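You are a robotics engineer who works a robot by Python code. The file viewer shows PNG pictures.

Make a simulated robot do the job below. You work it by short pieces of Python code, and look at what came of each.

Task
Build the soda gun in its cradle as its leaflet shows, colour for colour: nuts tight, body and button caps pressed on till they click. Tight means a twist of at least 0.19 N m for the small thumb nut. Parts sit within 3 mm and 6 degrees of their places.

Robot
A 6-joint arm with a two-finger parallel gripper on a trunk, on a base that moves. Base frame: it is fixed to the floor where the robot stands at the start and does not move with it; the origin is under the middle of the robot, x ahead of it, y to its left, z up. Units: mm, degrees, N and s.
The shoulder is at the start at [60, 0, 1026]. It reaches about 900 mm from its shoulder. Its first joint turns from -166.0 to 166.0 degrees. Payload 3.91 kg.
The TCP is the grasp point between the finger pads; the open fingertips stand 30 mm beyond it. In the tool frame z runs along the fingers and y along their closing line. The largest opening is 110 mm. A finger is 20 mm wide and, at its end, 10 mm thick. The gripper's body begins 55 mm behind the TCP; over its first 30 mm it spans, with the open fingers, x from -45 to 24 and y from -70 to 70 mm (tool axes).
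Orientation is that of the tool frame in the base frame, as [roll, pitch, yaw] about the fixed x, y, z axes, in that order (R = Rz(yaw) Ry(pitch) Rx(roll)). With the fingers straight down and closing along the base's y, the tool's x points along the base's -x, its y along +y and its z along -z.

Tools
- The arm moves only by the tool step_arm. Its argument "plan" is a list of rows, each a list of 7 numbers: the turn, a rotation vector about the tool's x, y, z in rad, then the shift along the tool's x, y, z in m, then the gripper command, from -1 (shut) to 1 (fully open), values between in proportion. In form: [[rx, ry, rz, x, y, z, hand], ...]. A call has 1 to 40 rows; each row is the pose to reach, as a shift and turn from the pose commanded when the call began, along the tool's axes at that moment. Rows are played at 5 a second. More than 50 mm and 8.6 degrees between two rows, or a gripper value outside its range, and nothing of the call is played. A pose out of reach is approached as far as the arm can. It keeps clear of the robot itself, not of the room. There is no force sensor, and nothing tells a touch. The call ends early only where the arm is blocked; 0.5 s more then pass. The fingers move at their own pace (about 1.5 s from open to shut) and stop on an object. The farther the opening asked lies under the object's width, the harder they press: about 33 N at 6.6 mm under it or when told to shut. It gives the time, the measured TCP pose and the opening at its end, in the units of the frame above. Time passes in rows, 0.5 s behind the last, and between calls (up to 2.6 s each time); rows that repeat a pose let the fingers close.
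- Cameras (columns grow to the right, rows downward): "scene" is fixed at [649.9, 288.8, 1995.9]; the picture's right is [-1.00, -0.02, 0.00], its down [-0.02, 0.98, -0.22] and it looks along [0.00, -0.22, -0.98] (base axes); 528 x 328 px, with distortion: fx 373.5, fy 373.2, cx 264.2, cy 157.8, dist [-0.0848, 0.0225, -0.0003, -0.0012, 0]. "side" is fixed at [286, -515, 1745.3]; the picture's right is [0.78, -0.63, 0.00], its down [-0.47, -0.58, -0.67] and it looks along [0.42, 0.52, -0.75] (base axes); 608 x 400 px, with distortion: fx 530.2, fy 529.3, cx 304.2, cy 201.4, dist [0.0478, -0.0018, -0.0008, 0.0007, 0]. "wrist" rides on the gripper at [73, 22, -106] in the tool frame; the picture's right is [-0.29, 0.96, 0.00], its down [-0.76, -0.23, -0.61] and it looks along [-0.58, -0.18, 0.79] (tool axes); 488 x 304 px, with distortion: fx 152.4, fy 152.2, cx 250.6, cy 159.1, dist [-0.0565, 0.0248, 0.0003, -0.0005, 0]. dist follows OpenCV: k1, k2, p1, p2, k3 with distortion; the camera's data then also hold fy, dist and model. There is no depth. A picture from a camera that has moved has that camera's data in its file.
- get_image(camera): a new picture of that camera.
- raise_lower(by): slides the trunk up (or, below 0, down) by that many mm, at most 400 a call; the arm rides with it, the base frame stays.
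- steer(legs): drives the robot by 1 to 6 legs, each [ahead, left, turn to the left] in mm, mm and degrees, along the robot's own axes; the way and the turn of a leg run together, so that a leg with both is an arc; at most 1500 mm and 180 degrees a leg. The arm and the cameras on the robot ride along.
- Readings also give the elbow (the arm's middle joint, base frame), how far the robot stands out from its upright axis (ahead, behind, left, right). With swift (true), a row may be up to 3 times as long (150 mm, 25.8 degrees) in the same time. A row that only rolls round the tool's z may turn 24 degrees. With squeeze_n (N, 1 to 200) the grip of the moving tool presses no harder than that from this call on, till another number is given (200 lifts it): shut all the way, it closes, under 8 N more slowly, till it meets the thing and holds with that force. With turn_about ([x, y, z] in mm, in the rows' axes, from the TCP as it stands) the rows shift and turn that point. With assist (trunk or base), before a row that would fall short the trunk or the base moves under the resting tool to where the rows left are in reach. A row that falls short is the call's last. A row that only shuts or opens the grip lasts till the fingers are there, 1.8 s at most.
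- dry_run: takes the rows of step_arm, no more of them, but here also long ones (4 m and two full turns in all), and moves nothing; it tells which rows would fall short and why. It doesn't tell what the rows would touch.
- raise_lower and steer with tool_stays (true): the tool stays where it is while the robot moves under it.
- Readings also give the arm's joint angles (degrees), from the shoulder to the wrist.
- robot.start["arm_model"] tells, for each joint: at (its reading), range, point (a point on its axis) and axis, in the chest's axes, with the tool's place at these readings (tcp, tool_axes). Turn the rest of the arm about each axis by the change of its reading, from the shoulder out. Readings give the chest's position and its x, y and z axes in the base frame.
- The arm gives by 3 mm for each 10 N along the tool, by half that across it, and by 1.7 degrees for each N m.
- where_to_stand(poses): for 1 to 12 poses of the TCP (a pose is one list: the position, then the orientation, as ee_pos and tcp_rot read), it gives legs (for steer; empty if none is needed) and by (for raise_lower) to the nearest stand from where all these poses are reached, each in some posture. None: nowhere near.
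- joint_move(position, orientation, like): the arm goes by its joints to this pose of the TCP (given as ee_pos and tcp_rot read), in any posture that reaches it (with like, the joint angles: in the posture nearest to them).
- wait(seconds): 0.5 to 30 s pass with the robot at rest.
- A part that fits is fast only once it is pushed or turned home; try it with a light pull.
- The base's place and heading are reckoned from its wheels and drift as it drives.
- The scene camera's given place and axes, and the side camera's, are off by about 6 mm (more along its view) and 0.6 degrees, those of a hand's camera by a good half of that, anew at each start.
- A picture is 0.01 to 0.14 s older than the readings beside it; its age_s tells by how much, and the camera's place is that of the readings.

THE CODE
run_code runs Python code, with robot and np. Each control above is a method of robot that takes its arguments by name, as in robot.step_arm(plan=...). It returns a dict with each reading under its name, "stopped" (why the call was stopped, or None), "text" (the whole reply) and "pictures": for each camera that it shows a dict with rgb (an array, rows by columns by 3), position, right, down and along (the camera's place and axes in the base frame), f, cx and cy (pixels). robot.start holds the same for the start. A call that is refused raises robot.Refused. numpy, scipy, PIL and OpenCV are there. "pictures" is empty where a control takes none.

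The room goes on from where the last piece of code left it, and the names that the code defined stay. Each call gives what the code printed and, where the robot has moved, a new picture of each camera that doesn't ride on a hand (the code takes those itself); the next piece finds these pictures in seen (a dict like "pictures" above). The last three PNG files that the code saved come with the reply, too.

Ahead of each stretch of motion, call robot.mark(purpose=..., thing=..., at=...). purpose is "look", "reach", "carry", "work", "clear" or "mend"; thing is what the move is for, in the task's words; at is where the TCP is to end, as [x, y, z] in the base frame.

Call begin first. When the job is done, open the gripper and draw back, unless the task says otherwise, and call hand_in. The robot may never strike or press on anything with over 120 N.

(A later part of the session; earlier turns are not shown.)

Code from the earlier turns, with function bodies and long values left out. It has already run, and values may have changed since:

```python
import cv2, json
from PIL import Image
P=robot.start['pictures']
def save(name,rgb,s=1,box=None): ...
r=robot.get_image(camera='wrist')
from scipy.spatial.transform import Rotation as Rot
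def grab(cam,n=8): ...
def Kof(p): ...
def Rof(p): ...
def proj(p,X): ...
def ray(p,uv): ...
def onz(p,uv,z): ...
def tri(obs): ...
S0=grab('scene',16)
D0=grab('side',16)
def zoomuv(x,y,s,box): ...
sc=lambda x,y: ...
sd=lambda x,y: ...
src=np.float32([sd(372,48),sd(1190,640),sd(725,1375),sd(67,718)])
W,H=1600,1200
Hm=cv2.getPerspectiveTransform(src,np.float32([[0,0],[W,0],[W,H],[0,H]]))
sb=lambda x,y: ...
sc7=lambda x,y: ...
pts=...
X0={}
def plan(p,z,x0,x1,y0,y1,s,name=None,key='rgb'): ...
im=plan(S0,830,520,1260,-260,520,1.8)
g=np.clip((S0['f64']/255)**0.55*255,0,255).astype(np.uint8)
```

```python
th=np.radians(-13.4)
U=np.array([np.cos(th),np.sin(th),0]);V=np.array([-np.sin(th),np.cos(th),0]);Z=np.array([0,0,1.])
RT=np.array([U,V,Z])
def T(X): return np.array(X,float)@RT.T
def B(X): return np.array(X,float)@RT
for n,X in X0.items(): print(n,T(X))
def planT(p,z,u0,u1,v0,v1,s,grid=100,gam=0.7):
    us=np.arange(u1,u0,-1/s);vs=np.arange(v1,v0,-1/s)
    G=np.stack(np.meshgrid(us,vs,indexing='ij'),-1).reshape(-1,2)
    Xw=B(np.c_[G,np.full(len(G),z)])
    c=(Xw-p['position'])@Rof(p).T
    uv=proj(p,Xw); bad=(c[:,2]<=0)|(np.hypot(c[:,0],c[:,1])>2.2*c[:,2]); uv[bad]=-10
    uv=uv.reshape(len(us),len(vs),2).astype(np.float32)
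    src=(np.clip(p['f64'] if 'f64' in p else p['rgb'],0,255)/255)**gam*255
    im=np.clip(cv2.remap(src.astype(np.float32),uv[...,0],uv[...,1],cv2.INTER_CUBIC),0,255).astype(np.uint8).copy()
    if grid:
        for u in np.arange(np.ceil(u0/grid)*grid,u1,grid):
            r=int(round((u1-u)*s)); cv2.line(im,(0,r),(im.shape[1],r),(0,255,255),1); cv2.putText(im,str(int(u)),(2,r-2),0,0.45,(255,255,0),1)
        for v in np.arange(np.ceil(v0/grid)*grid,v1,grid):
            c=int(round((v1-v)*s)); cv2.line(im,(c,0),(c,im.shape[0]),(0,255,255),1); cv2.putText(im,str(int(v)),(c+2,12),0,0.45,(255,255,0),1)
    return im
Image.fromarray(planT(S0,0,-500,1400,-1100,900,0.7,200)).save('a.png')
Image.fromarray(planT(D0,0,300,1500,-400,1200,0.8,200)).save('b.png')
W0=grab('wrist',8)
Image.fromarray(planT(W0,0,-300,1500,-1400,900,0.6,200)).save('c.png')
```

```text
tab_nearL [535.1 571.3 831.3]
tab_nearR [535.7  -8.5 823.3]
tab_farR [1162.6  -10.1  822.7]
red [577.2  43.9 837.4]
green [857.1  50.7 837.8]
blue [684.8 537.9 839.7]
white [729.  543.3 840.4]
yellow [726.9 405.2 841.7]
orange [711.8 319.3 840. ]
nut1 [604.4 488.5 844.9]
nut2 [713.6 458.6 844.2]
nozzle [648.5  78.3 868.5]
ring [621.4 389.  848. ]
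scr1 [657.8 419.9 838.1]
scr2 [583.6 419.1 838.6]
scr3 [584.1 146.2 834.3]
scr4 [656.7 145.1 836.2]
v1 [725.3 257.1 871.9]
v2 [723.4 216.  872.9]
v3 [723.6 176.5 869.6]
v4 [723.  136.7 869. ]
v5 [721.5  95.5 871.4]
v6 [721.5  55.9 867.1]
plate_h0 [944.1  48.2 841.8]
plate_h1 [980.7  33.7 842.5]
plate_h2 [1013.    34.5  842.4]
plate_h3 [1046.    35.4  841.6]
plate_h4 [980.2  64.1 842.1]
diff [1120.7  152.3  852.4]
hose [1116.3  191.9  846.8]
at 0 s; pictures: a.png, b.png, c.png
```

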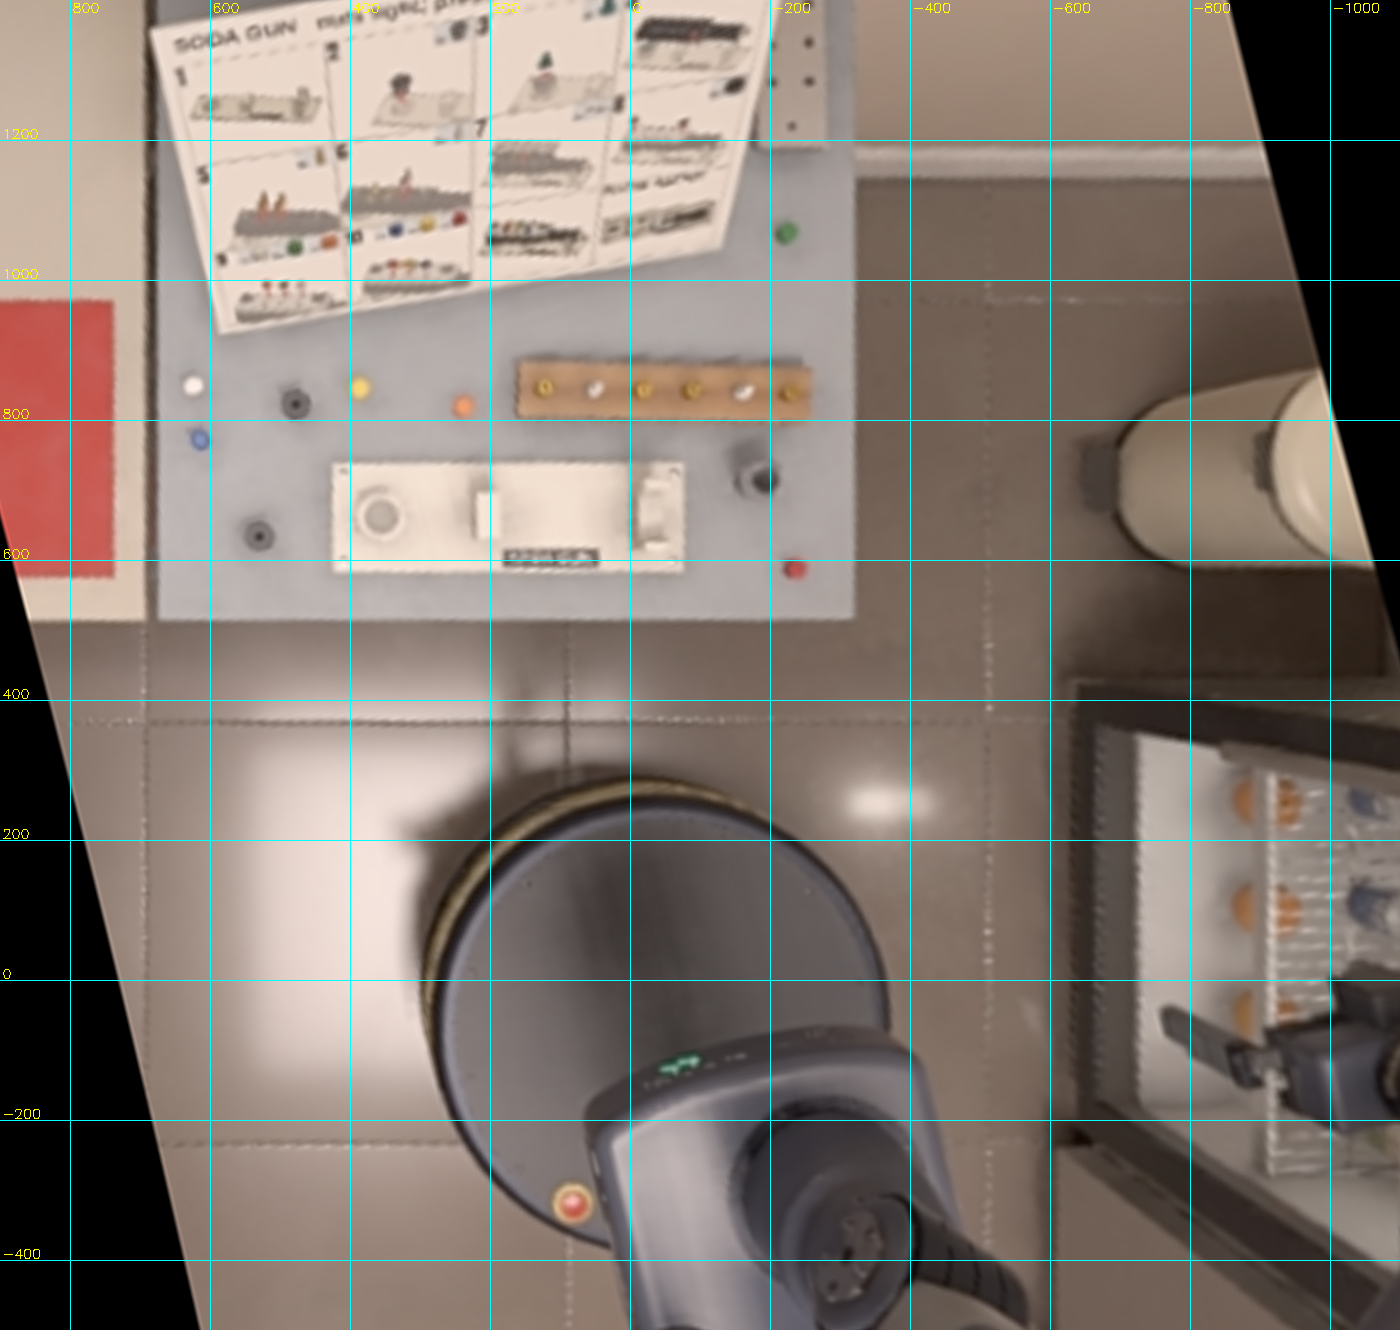

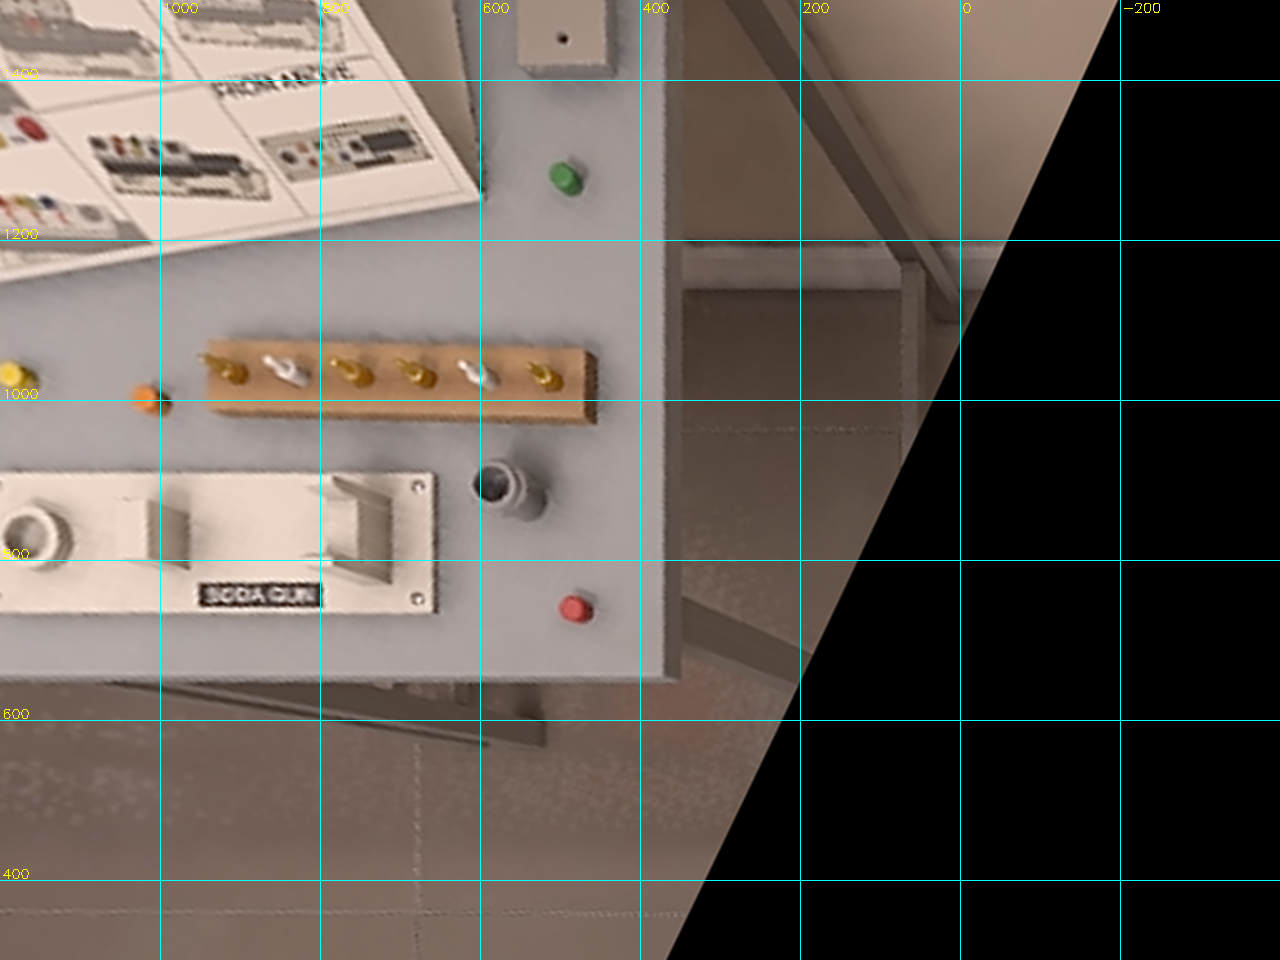

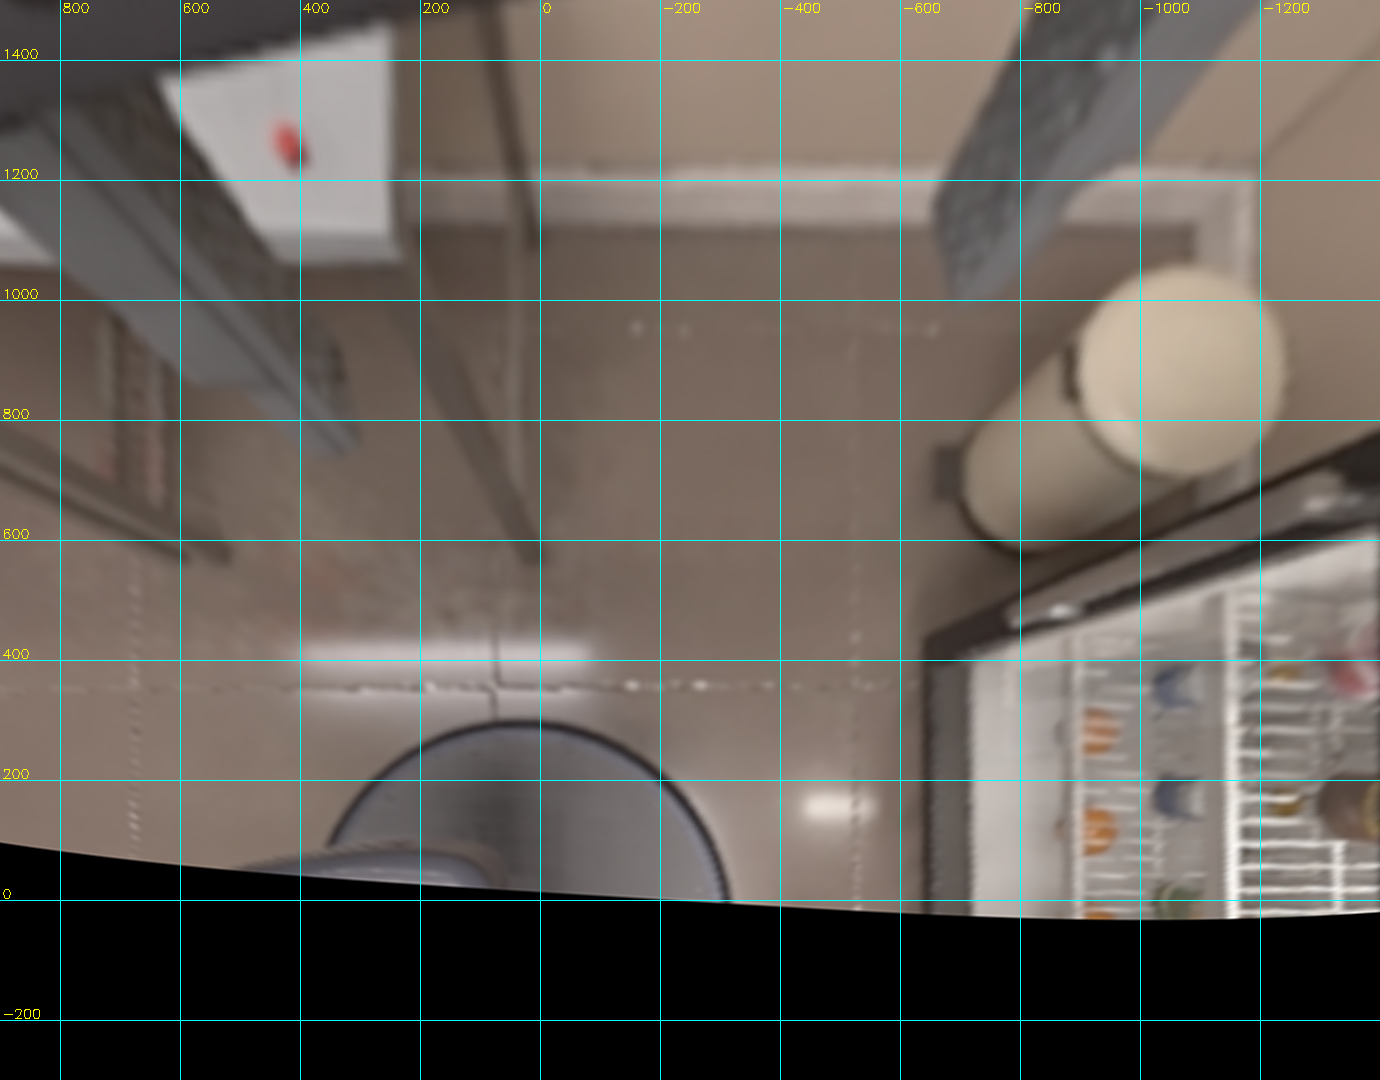

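```python
AM=robot.start['arm_model']
A_at=np.array(AM['at']);A_pt=np.array(AM['point']);A_ax=np.array(AM['axis']);A_rng=np.array(AM['range'])
def fk(q):
    R=np.eye(3);t=np.zeros(3);pts=[];axs=[]
    for i in range(7):
        pts.append(R@A_pt[i]+t);axs.append(R@A_ax[i])
        if i==2: continue
        a=A_ax[i]/np.linalg.norm(A_ax[i])
        Ri=Rot.from_rotvec(a*np.radians(q[i]-A_at[i])).as_matrix()
        t=t+R@(A_pt[i]-Ri@A_pt[i]);R=R@Ri
    return R@np.array(AM['tcp'])+t,R@np.array(AM['tool_axes']).T,np.array(pts),np.array(axs)
print(fk([0,0,0,0,0,0,0])); print(fk([0,0,0,90,0,90,0]))
def gam(p,g=0.55): return np.clip((p['f64']/255)**g*255,0,255).astype(np.uint8)
def overlay(p,pts,s,box,name,g=0.6,labels=None,lines=None):
    im=Image.fromarray(gam(p,g)).crop(box); im=np.array(im.resize((int(im.width*s),int(im.height*s)),Image.BICUBIC))
    f=lambda X:((proj(p,X)+0.5-np.array(box[:2]))*s-0.5)
    if pts is not None and len(pts):
        for i,q in enumerate(f(pts)):
            if abs(q).max()>1e4: continue
            cv2.circle(im,(int(round(q[0])),int(round(q[1]))),2,(255,0,0),-1)
            if labels: cv2.putText(im,str(labels[i]),(int(q[0])+4,int(q[1])-3),0,0.45,(255,255,0),1)
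    for L in (lines or []):
        q=f(L)
        if abs(q).max()<1e4: cv2.polylines(im,[np.round(q*16).astype(np.int32)],False,(0,255,0),1,cv2.LINE_AA,4)
    Image.fromarray(im).save(name)
ch=np.array(robot.start['chest position'])
tcp,Rt,pp,ax=fk(A_at)
pts_=np.vstack([pp+ch,tcp+ch])
overlay(S0,pts_,5,(320,0,528,260),'a.png',labels=list(range(8)))
overlay(D0,pts_,6,(0,250,180,400),'b.png',labels=list(range(8)))
print('leaflet base corner',T(onz(D0,sc7(422,558),828)))
```

```text
(array([ 60.1,  -0.3, 905.2]), array([[ 1.,  0.,  0.],
       [-0.,  1., -0.],
       [-0.,  0.,  1.]]), array([[  60. ,   -0.1, -165.5],
       [  60. ,   -0.2,    0.2],
       [  60. ,   -0.2,  109.3],
       [  30. ,   -0.2,  364.2],
       [  60.1,   -0.2,  471.8],
       [  60.1,   -0.3,  700.2],
       [  60.1,   -0.3,  770.2]]), array([[ 0.,  0., -1.],
       [ 0.,  1.,  0.],
       [ 0.,  0.,  0.],
       [ 0.,  1.,  0.],
       [-0., -0.,  1.],
       [ 0.,  1.,  0.],
       [ 0., -0.,  1.]]))
(array([366. ,  -0.2, 129.2]), array([[-1.,  0., -0.],
       [ 0.,  1.,  0.],
       [ 0.,  0., -1.]]), array([[  60. ,   -0.1, -165.5],
       [  60. ,   -0.2,    0.2],
       [  60. ,   -0.2,  109.3],
       [  30. ,   -0.2,  364.2],
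       [ 137.6,   -0.2,  334.1],
       [ 366. ,   -0.2,  334.2],
       [ 366. ,   -0.2,  264.2]]), array([[ 0.,  0., -1.],
       [ 0.,  1.,  0.],
       [ 0.,  0.,  0.],
       [ 0.,  1.,  0.],
       [ 1., -0.,  0.],
       [ 0.,  1.,  0.],
       [-0.,  0., -1.]]))
leaflet base corner [[1038.6  139.6  828. ]]
at 0 s; pictures: a.png, b.png
```

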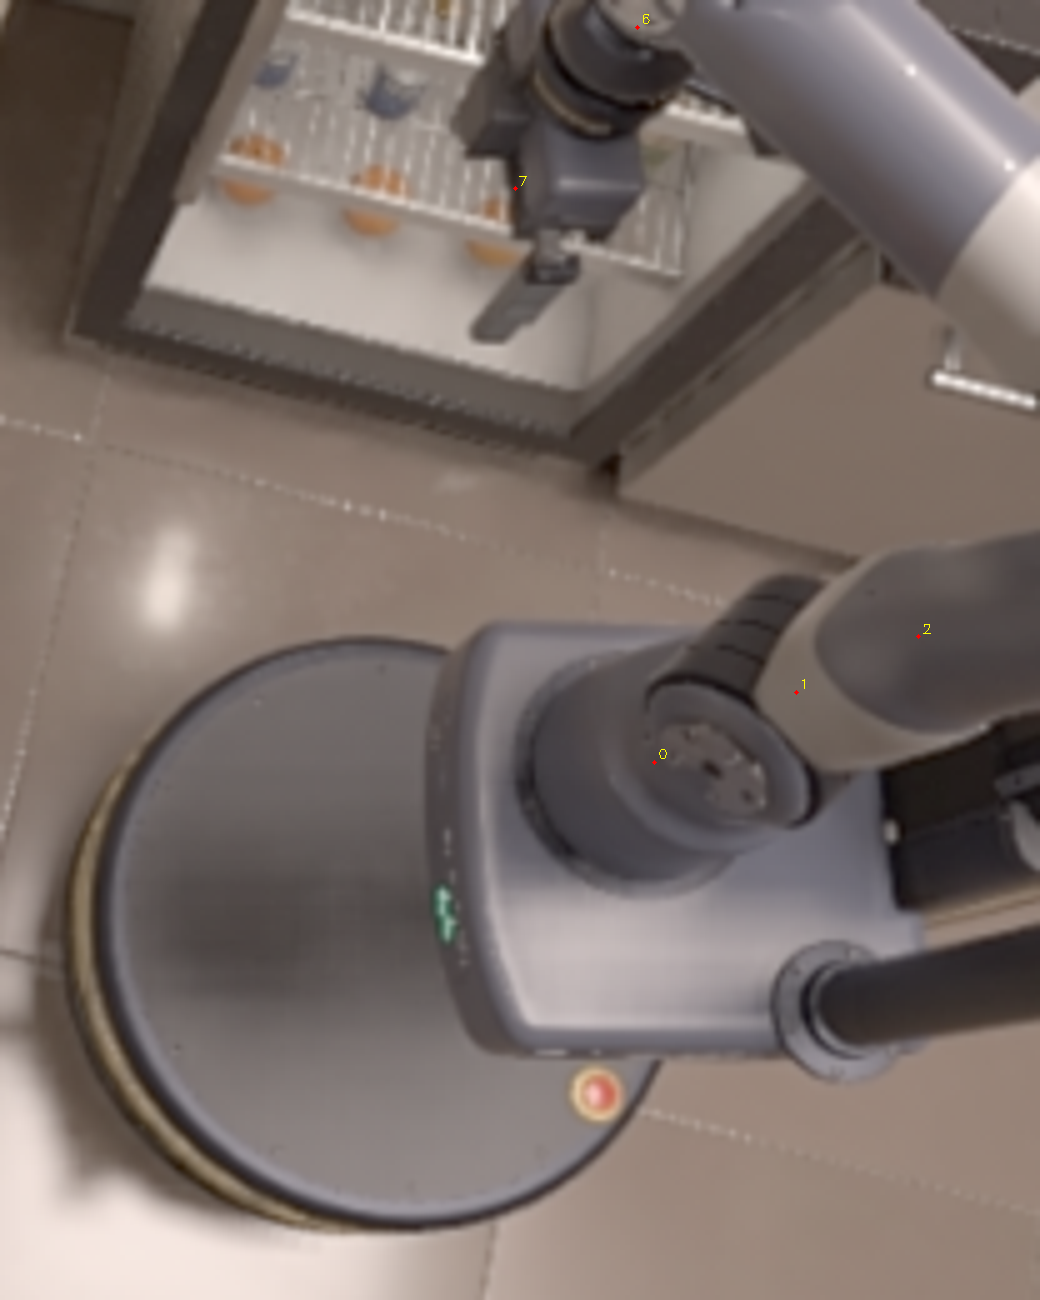

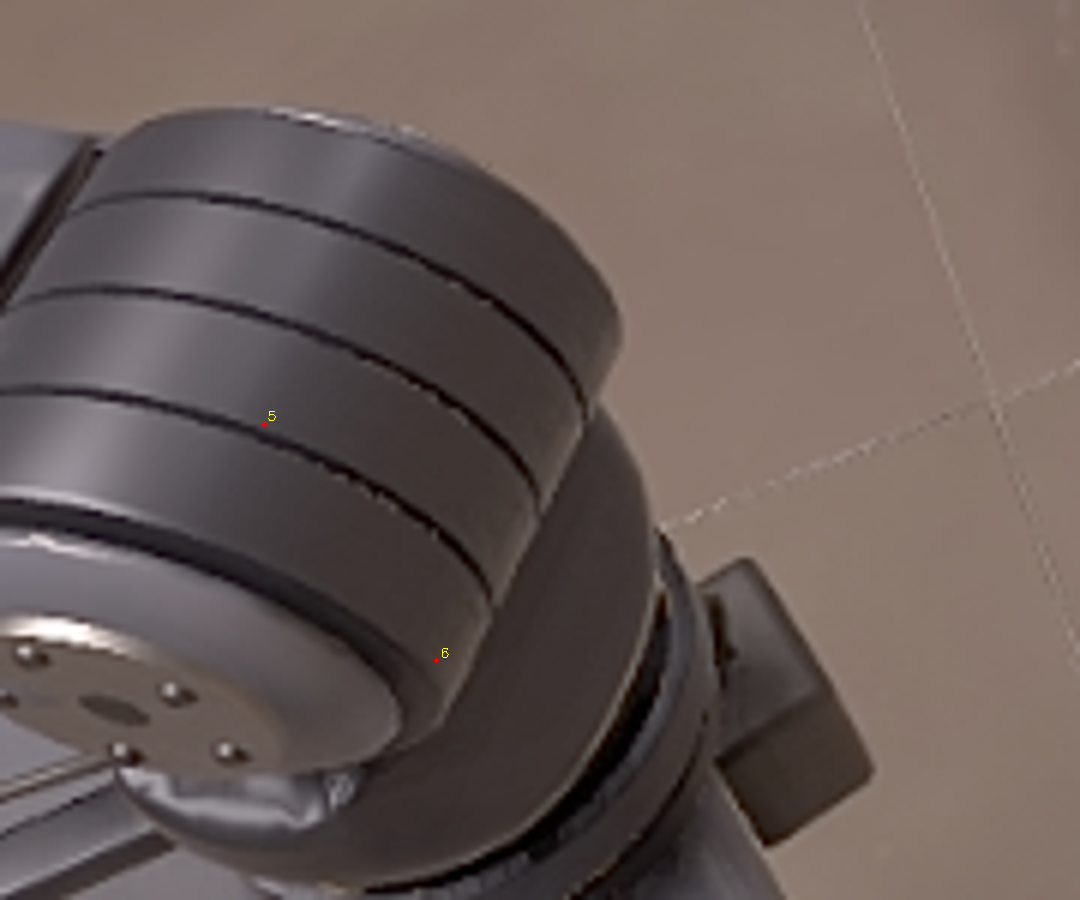

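```python
from scipy.optimize import least_squares
def Rtool(psi,tilt=0,side=0):
    # table frame. psi: azimuth of tool x (camera side). tilt>0: the wrist leans toward the camera side
    a=np.radians(psi);x=np.array([np.cos(a),np.sin(a),0]);z=np.array([0,0,-1.]);y=np.cross(z,x)
    R=np.array([x,y,z]).T
    return R@Rot.from_rotvec([0,-np.radians(tilt),0]).as_matrix()@Rot.from_rotvec([np.radians(side),0,0]).as_matrix()
print(Rtool(180,10).round(2).tolist())
LQ=T([[1022,316.7,1100.1],[996.1,-103.9,1097.2],[846.4,-95.2,832.7],[872.6,329.5,835.6]]);print(LQ)
a_,b_=np.meshgrid(np.linspace(0,1,60),np.linspace(0,1,40));a_=a_.ravel()[:,None];b_=b_.ravel()[:,None]
LP=(LQ[0]*(1-a_)+LQ[1]*a_)*(1-b_)+(LQ[3]*(1-a_)+LQ[2]*a_)*b_
def segd(P,a,b):
    d=b-a;t=np.clip((P-a)@d/(d@d),0,1);return np.linalg.norm(P-a-t[:,None]*d,axis=1).min()
def armclear(sh,p,R):
    w=p-205*R[:,2];h=w-sh;r=np.hypot(h[0],h[1]);e=np.array([h[0]/r,h[1]/r,0]);D=np.linalg.norm(h)
    if D>701: return None
    aw=np.arccos((337.3**2+D*D-365.2**2)/(2*337.3*D));el=np.arctan2(-h[2],r)+aw-np.radians(5.1)
    f=w+336*(-e*np.cos(el)+Z*np.sin(el))
    g=np.array([[x,y,z] for x in(-45,45) for y in(-70,0,70) for z in(-85,-135)]+[[x,y,-55] for x in(-45,24) for y in(-70,0,70)]+[[95,y,z] for y in(0,45) for z in(-90,-130)])@R.T+p
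    n=np.cross(Z,e)
    return dict(D=round(D),fore=round(segd(LP,w,f)-46),wr=round(segd(LP,w-n*30,w+n*30)-50),grip=round(min(np.linalg.norm(LP-x,axis=1).min() for x in g)),wallg=round(1160-g[:,0].max()),wallw=round(1160-w[0]-abs(n[0])*50-46*abs(e[0])))
for name,sh in [('front',[430,280,1149]),('R760',[760,-260,1149]),('R800',[800,-260,1149]),('R800h70',[820,-264,1149])]:
    sh=np.array(sh,float)
    for tl in (6,10,14):
        R=Rtool(180,tl)
        print(name,tl,'stud',armclear(sh,np.array([1113,290,866])-30*R[:,2],R),'\n      diff',armclear(sh,np.array([1120,152,842])-30*R[:,2],R))
    print('   ring',armclear(sh,np.array([621,389,900.]),Rtool(180)),' plate',armclear(sh,np.array([1013,49,860.]),Rtool(180)))
def toolpose(r): return np.array(r['ee_pos'],float),Rot.from_euler('xyz',r['tcp_rot'],degrees=True).as_matrix()
p0,R0=toolpose(robot.start)
print('cam in tool',R0.T@(W0['position']-p0),(Rof(W0)@R0).round(3).tolist())
def fingerlines(p,R,w):
    L=[]
    for s in(-1,1):
        y=s*w/2;y2=s*(w/2+10)
        L.append(np.array([[10,y,-30],[10,y,30],[-10,y,30],[-10,y,-30]])@R.T+p)
        L.append(np.array([[10,y,30],[10,y2,30],[10,y2,0]])@R.T+p)
    return L
overlay(W0,None,12,(140,130,225,215),'a.png',lines=fingerlines(p0,R0,110))
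overlay(W0,None,12,(295,100,385,190),'b.png',lines=fingerlines(p0,R0,110))
print('chest front',onz(S0,zoomuv(470,800,5,(320,0)),850),onz(S0,zoomuv(520,1030,5,(320,0)),850),'mast',onz(S0,zoomuv(840,1010,5,(320,0)),860))
```

```text
[[-0.98, 0.0, 0.17], [0.0, 1.0, -0.0], [-0.17, 0.0, -0.98]]
[[ 920.8  544.9 1100.1]
 [ 993.1  129.8 1097.2]
 [ 845.4  103.5  832.7]
 [ 772.5  522.8  835.6]]
front 6 stud {'D': 660, 'fore': -3, 'wr': 67, 'grip': 72, 'wallg': 11, 'wallw': 25} 
      diff {'D': 682, 'fore': -37, 'wr': 49, 'grip': 69, 'wallg': 4, 'wallw': 10}
front 10 stud {'D': 644, 'fore': -3, 'wr': 51, 'grip': 68, 'wallg': 17, 'wallw': 41} 
      diff {'D': 666, 'fore': -35, 'wr': 34, 'grip': 64, 'wallg': 10, 'wallw': 26}
front 14 stud {'D': 629, 'fore': -8, 'wr': 35, 'grip': 64, 'wallg': 24, 'wallw': 57} 
      diff {'D': 651, 'fore': -38, 'wr': 20, 'grip': 61, 'wallg': 17, 'wallw': 42}
   ring {'D': 224, 'fore': 237, 'wr': 224, 'grip': 160, 'wallg': 494, 'wallw': 474}  plate {'D': 633, 'fore': 18, 'wr': 17, 'grip': 23, 'wallg': 102, 'wallw': 86}
R760 6 stud {'D': 642, 'fore': 25, 'wr': 49, 'grip': 72, 'wallg': 11, 'wallw': 5} 
      diff {'D': 536, 'fore': 32, 'wr': 38, 'grip': 69, 'wallg': 4, 'wallw': -3}
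R760 10 stud {'D': 635, 'fore': 18, 'wr': 32, 'grip': 68, 'wallg': 17, 'wallw': 22} 
      diff {'D': 527, 'fore': 19, 'wr': 23, 'grip': 64, 'wallg': 10, 'wallw': 13}
R760 14 stud {'D': 627, 'fore': 9, 'wr': 16, 'grip': 64, 'wallg': 24, 'wallw': 38} 
      diff {'D': 518, 'fore': 5, 'wr': 9, 'grip': 61, 'wallg': 17, 'wallw': 29}
   ring {'D': 665, 'fore': 237, 'wr': 207, 'grip': 160, 'wallg': 494, 'wallw': 480}  plate {'D': 408, 'fore': 40, 'wr': 10, 'grip': 23, 'wallg': 102, 'wallw': 79}
R800 6 stud {'D': 623, 'fore': 36, 'wr': 48, 'grip': 72, 'wallg': 11, 'wallw': 6} 
      diff {'D': 512, 'fore': 37, 'wr': 36, 'grip': 69, 'wallg': 4, 'wallw': -3}
R800 10 stud {'D': 616, 'fore': 27, 'wr': 31, 'grip': 68, 'wallg': 17, 'wallw': 23} 
      diff {'D': 503, 'fore': 23, 'wr': 21, 'grip': 64, 'wallg': 10, 'wallw': 14}
R800 14 stud {'D': 609, 'fore': 17, 'wr': 15, 'grip': 64, 'wallg': 24, 'wallw': 39} 
      diff {'D': 495, 'fore': 8, 'wr': 8, 'grip': 61, 'wallg': 17, 'wallw': 30}
   ring {'D': 675, 'fore': 237, 'wr': 207, 'grip': 160, 'wallg': 494, 'wallw': 479}  plate {'D': 385, 'fore': 40, 'wr': 12, 'grip': 23, 'wallg': 102, 'wallw': 80}
R800h70 6 stud {'D': 618, 'fore': 40, 'wr': 47, 'grip': 72, 'wallg': 11, 'wallw': 7} 
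      diff {'D': 504, 'fore': 39, 'wr': 36, 'grip': 69, 'wallg': 4, 'wallw': -3}
R800h70 10 stud {'D': 611, 'fore': 30, 'wr': 31, 'grip': 68, 'wallg': 17, 'wallw': 23} 
      diff {'D': 496, 'fore': 25, 'wr': 21, 'grip': 64, 'wallg': 10, 'wallw': 14}
R800h70 14 stud {'D': 605, 'fore': 19, 'wr': 15, 'grip': 64, 'wallg': 24, 'wallw': 40} 
      diff {'D': 488, 'fore': 10, 'wr': 7, 'grip': 61, 'wallg': 17, 'wallw': 30}
   ring {'D': 684, 'fore': 237, 'wr': 207, 'grip': 160, 'wallg': 494, 'wallw': 478}  plate {'D': 377, 'fore': 40, 'wr': 13, 'grip': 23, 'wallg': 102, 'wallw': 80}
cam in tool [  72.7   23.  -106.2] [[-0.291, 0.957, -0.0], [-0.76, -0.231, -0.607], [-0.581, -0.177, 0.794]]
chest front [[179.1  25.7 850. ]] [[156.4 172.  850. ]] mast [[-48.  158.3 860. ]]
at 0 s; pictures: a.png, b.png
```

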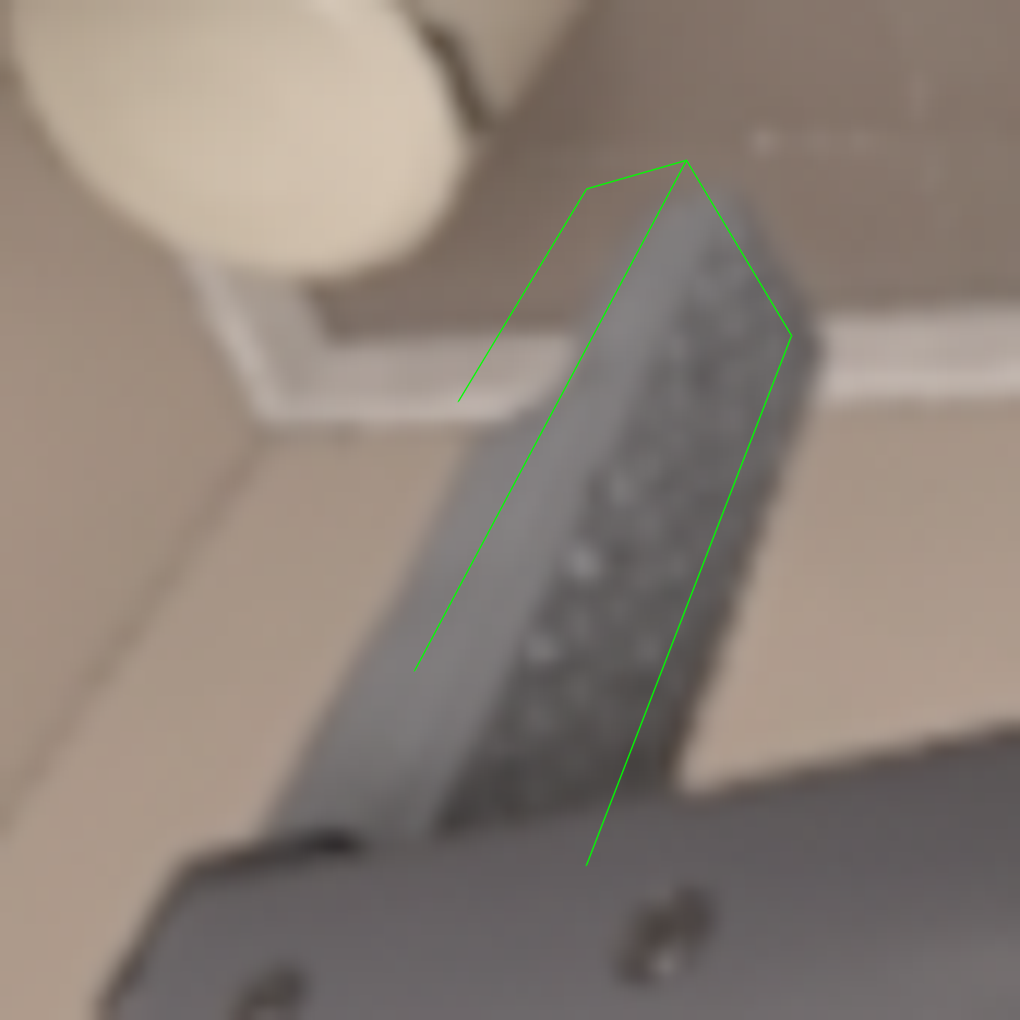

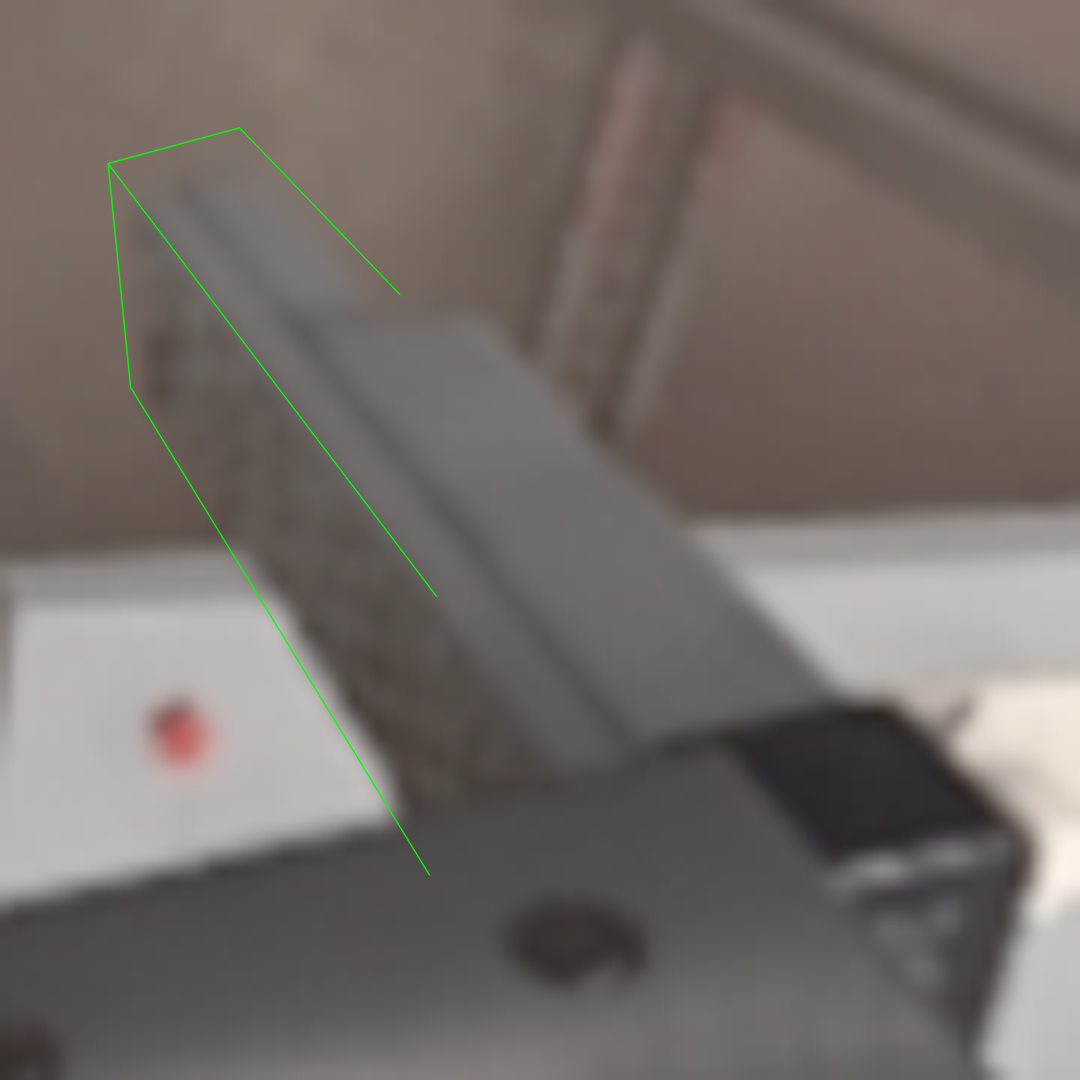

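```python
from scipy.spatial.transform import Slerp
class St: pass
G=St(); G.p,G.R=toolpose(robot.start); G.w=110.; G.last=robot.start; G.log=[]; G.stand=0
G.A=RT.T.copy(); G.b=np.zeros(3)      # table frame -> base frame
def toB(p,R=None): 
    q=G.A@np.array(p,float)+G.b
    return q if R is None else (q,G.A@R)
def toT(p,R=None):
    q=G.A.T@(np.array(p,float)-G.b)
    return q if R is None else (q,G.A.T@R)
def cur(): return toT(G.p,G.R)
def meas(): return toT(*toolpose(G.last))
def mark(purpose,thing,p): robot.mark(purpose=purpose,thing=thing,at=[float(round(x,1)) for x in toB(p)])
def path(wps,v=42.,wmax=7.5,blend=40.,acc=16.,vend=None):
    """wps: (p,R,w) in the table frame -> list of poses, one a row"""
    p,R=cur();Ps=[p];Rs=[R];Ws=[G.w]
    for a in wps:
        Ps.append(np.array(a[0],float));Rs.append(a[1] if len(a)>1 and a[1] is not None else Rs[-1]);Ws.append(a[2] if len(a)>2 and a[2] is not None else Ws[-1])
    Ps=np.array(Ps);rs=Rot.from_matrix(np.array(Rs));n=len(Ps)-1
    L=np.array([max(np.linalg.norm(Ps[i+1]-Ps[i]),np.degrees((rs[i].inv()*rs[i+1]).magnitude())*v/wmax,1e-3) for i in range(n)])
    S=np.r_[0,np.cumsum(L)];sl=Slerp(S,rs)
    def lin(s): s=min(max(s,0),S[-1]); return np.array([np.interp(s,S,Ps[:,k]) for k in range(3)]),sl(s)
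    def at(s):
        for i in range(1,n):
            b=min(blend,L[i-1]/2,L[i]/2)
            if abs(s-S[i])<b:
                t=(s-S[i]+b)/(2*b);(pa,ra),(pc,rc)=lin(S[i]-b),lin(S[i]+b)
                r1=Slerp([0,1],Rot.concatenate([ra,rs[i]]))(t);r2=Slerp([0,1],Rot.concatenate([rs[i],rc]))(t)
                return (1-t)**2*pa+2*t*(1-t)*Ps[i]+t*t*pc,Slerp([0,1],Rot.concatenate([r1,r2]))(t)
        return lin(s)
    N=1
    while True:
        k=np.arange(N);st=np.minimum(np.minimum((k+.6)*acc,(N-k-.4)*(vend or acc)),v)
        if st.sum()>=S[-1]: break
        N+=1
    ss=np.cumsum(st)*S[-1]/st.sum()
    out=[]
    for s in ss:
        p,r=at(s);out.append((p,r.as_matrix(),float(np.interp(s,S,Ws))))
    return out
def rows_of(poses):
    rows=[]
    for p,R,w in poses:
        pb,Rb=toB(p,R)
        rows.append([*Rot.from_matrix(G.R.T@Rb).as_rotvec().tolist(),*(G.R.T@(pb-G.p)/1000).tolist(),float(np.clip(w/55-1,-1,1))])
    return rows
def report(r):
    pm,Rm=meas();pc,Rc=cur()
    e=np.degrees(Rot.from_matrix(Rm@Rc.T).as_rotvec())
    print('t',r['time_s'],'meas',pm,'err',(pm-pc),'rot',np.round(e,2).tolist(),'w',r['grip_width'],'q',[round(x) for x in r['joint angles']],'STOP '+str(r['stopped']) if r['stopped'] else '')
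def play(poses,quiet=False,**kw):
    for i in range(0,len(poses),40):
        ch=poses[i:i+40]
        r=robot.step_arm(plan=rows_of(ch),**kw);G.last=r
        G.p,G.R=toB(ch[-1][0],ch[-1][1]);G.w=ch[-1][2]
        G.log.append((G.p.copy(),G.R.copy(),r['ee_pos'],r['tcp_rot'],r['grip_width']))
        if not quiet or r['stopped']: report(r)
        if r['stopped']:
            print(r['text']);G.p,G.R=toolpose(r);raise RuntimeError('stopped')
    return r
def go(*wps,sq=None,quiet=False,**kw):
    k={} if sq is None else {'squeeze_n':sq}
    return play(path(wps,**kw),quiet=quiet,**k)
def dry(*wps,**kw):
    ps=path(wps,**kw); 
    if len(ps)>40: ps=[ps[int(round(i))] for i in np.linspace(0,len(ps)-1,40)]
    r=robot.dry_run(plan=rows_of(ps));print(len(ps),r['text']);return r
def grip(w,sq=None):
    p,R=cur();k={} if sq is None else {'squeeze_n':sq}
    return play([(p,R,w)],**k)
VW=[]
def wv(tag,n=6):
    p=grab('wrist',n);p['tag']=tag;p['stand']=G.stand;p['cmd']=(G.p.copy(),G.R.copy());p['tool']=toolpose(G.last);p['w']=G.last['grip_width'];p['id']=len(VW);p['q']=G.last['joint angles'];VW.append(p);return p
W0.update(tag='start',stand=0,cmd=(G.p.copy(),G.R.copy()),tool=toolpose(robot.start),w=110.,id=0);VW.append(W0)
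R180=Rtool(180)
dry(([660,70,1000],R180,60),([648,78,880],),([648,78,960],),([621,389,960],),([621,389,890],))
mark('reach','nozzle',[648,78,880])
go(([648,78,965],R180,60))
p=wv('noz1');save('a.png',p['rgb'],3)
```

```text
27 every row is in reach
t 4.2 meas [646.9  75.9 965.9] err [-1.1 -2.1  0.9] rot [-0.1, -0.2, 0.3] w 60.2 q [7, 52, 0, 50, 0, 77, 6]
at 4 s; pictures: scene, side, a.png
```

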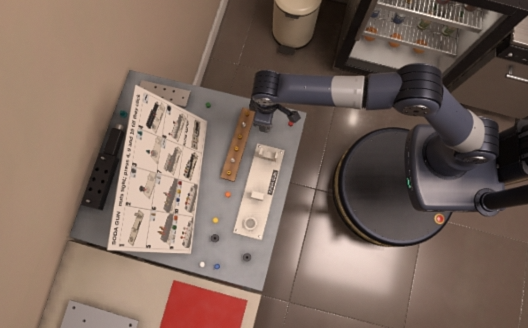

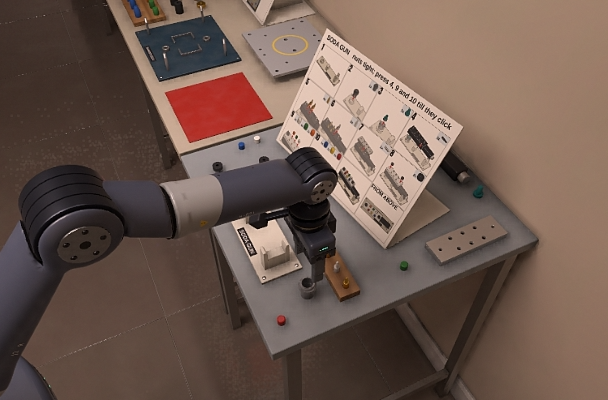

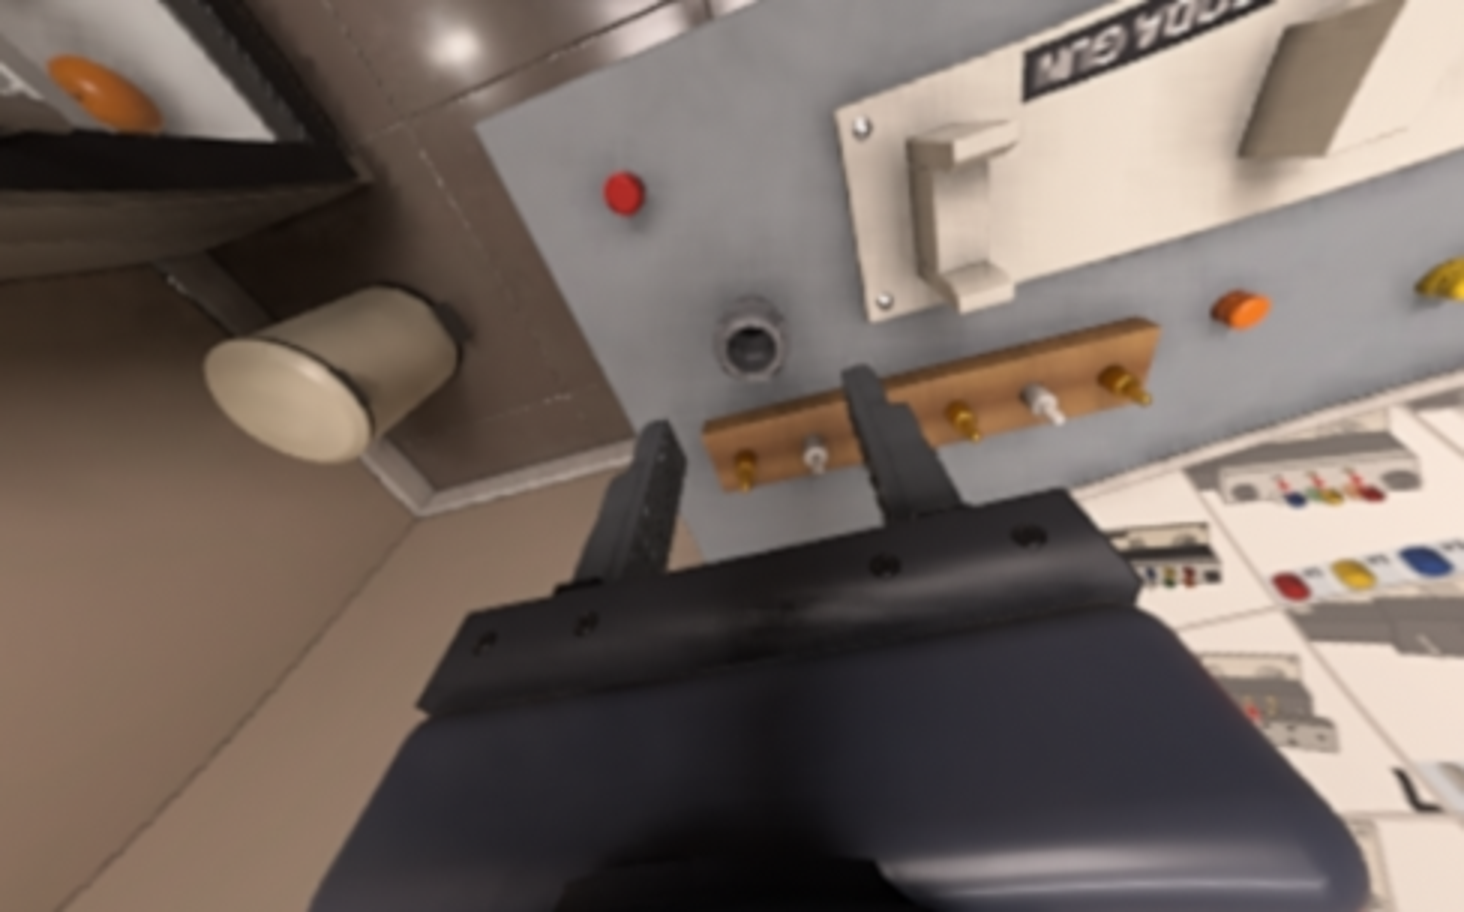

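```python
print(G.last['text'])
p=VW[-1];pt,Rt=p['tool']
print('cam in tool',Rt.T@(p['position']-pt),(Rof(p)@Rt).round(4).tolist())
print('first',R0.T@(W0['position']-p0),(Rof(W0)@R0).round(4).tolist())
print('cmd',G.p)
f=fk(G.last['joint angles']);print('fk',np.array(G.last['chest axes']).T@f[0]+G.last['chest position'])
for i in range(3):
    q=robot.get_image(camera='wrist');print(q['pictures']['wrist']['position'],q.get('ee_pos'),q['pictures']['wrist']['along'].tolist())
names=list(X0);
overlay(p,np.array([X0[n] for n in names]),5,(140,20,440,200),'a.png',g=0.8,labels=names,lines=fingerlines(pt,Rt,p['w']))
D1=grab('side',8);S1=grab('scene',8)
overlay(D1,None,10,(240,190,360,320),'b.png',g=0.6,lines=fingerlines(pt,Rt,p['w']))
```

```text
time_s: 4.2
ee_pos: [646.9, -76.1, 965.9]
tcp_rot: [-179.9, 0.2, 166.9]
grip_width: 60.2
joint angles: [7.4, 52.0, 0.0, 50.5, -0.1, 77.3, 5.8]
elbow: [325.0, -34.6, 1274.5]
joints allow a turn about the tool's z of: [160.0, -170.0]
trunk travel left (down, up): [-466.0, 124.0]
robot x, y, heading: [1.1, -2.8, 0.3]
stands out: [694.0, 296.0, 296.0, 296.0]
chest position: [0.7, 0.2, 1026.1]
chest axes: [[1.0, 0.0, -0.0011], [0.0, 1.0, -0.0003], [0.0011, 0.0003, 1.0]]
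cam in tool [  71.6   21.3 -104.8] [[-0.2922, 0.9563, 0.0002], [-0.7596, -0.2322, -0.6075], [-0.581, -0.1778, 0.7943]]
first [  72.7   23.  -106.2] [[-0.291, 0.9567, -0.0002], [-0.7599, -0.2314, -0.6074], [-0.5812, -0.1766, 0.7944]]
cmd [648.4 -74.3 965. ]
fk [646.3 -76.4 966.3]
[ 581.7  -38.9 1070.4] None [0.528, -0.3068, -0.792]
[ 581.7  -38.9 1070.4] None [0.528, -0.3068, -0.792]
[ 581.7  -38.9 1070.4] None [0.528, -0.3068, -0.792]
at 4 s; pictures: a.png, b.png
```

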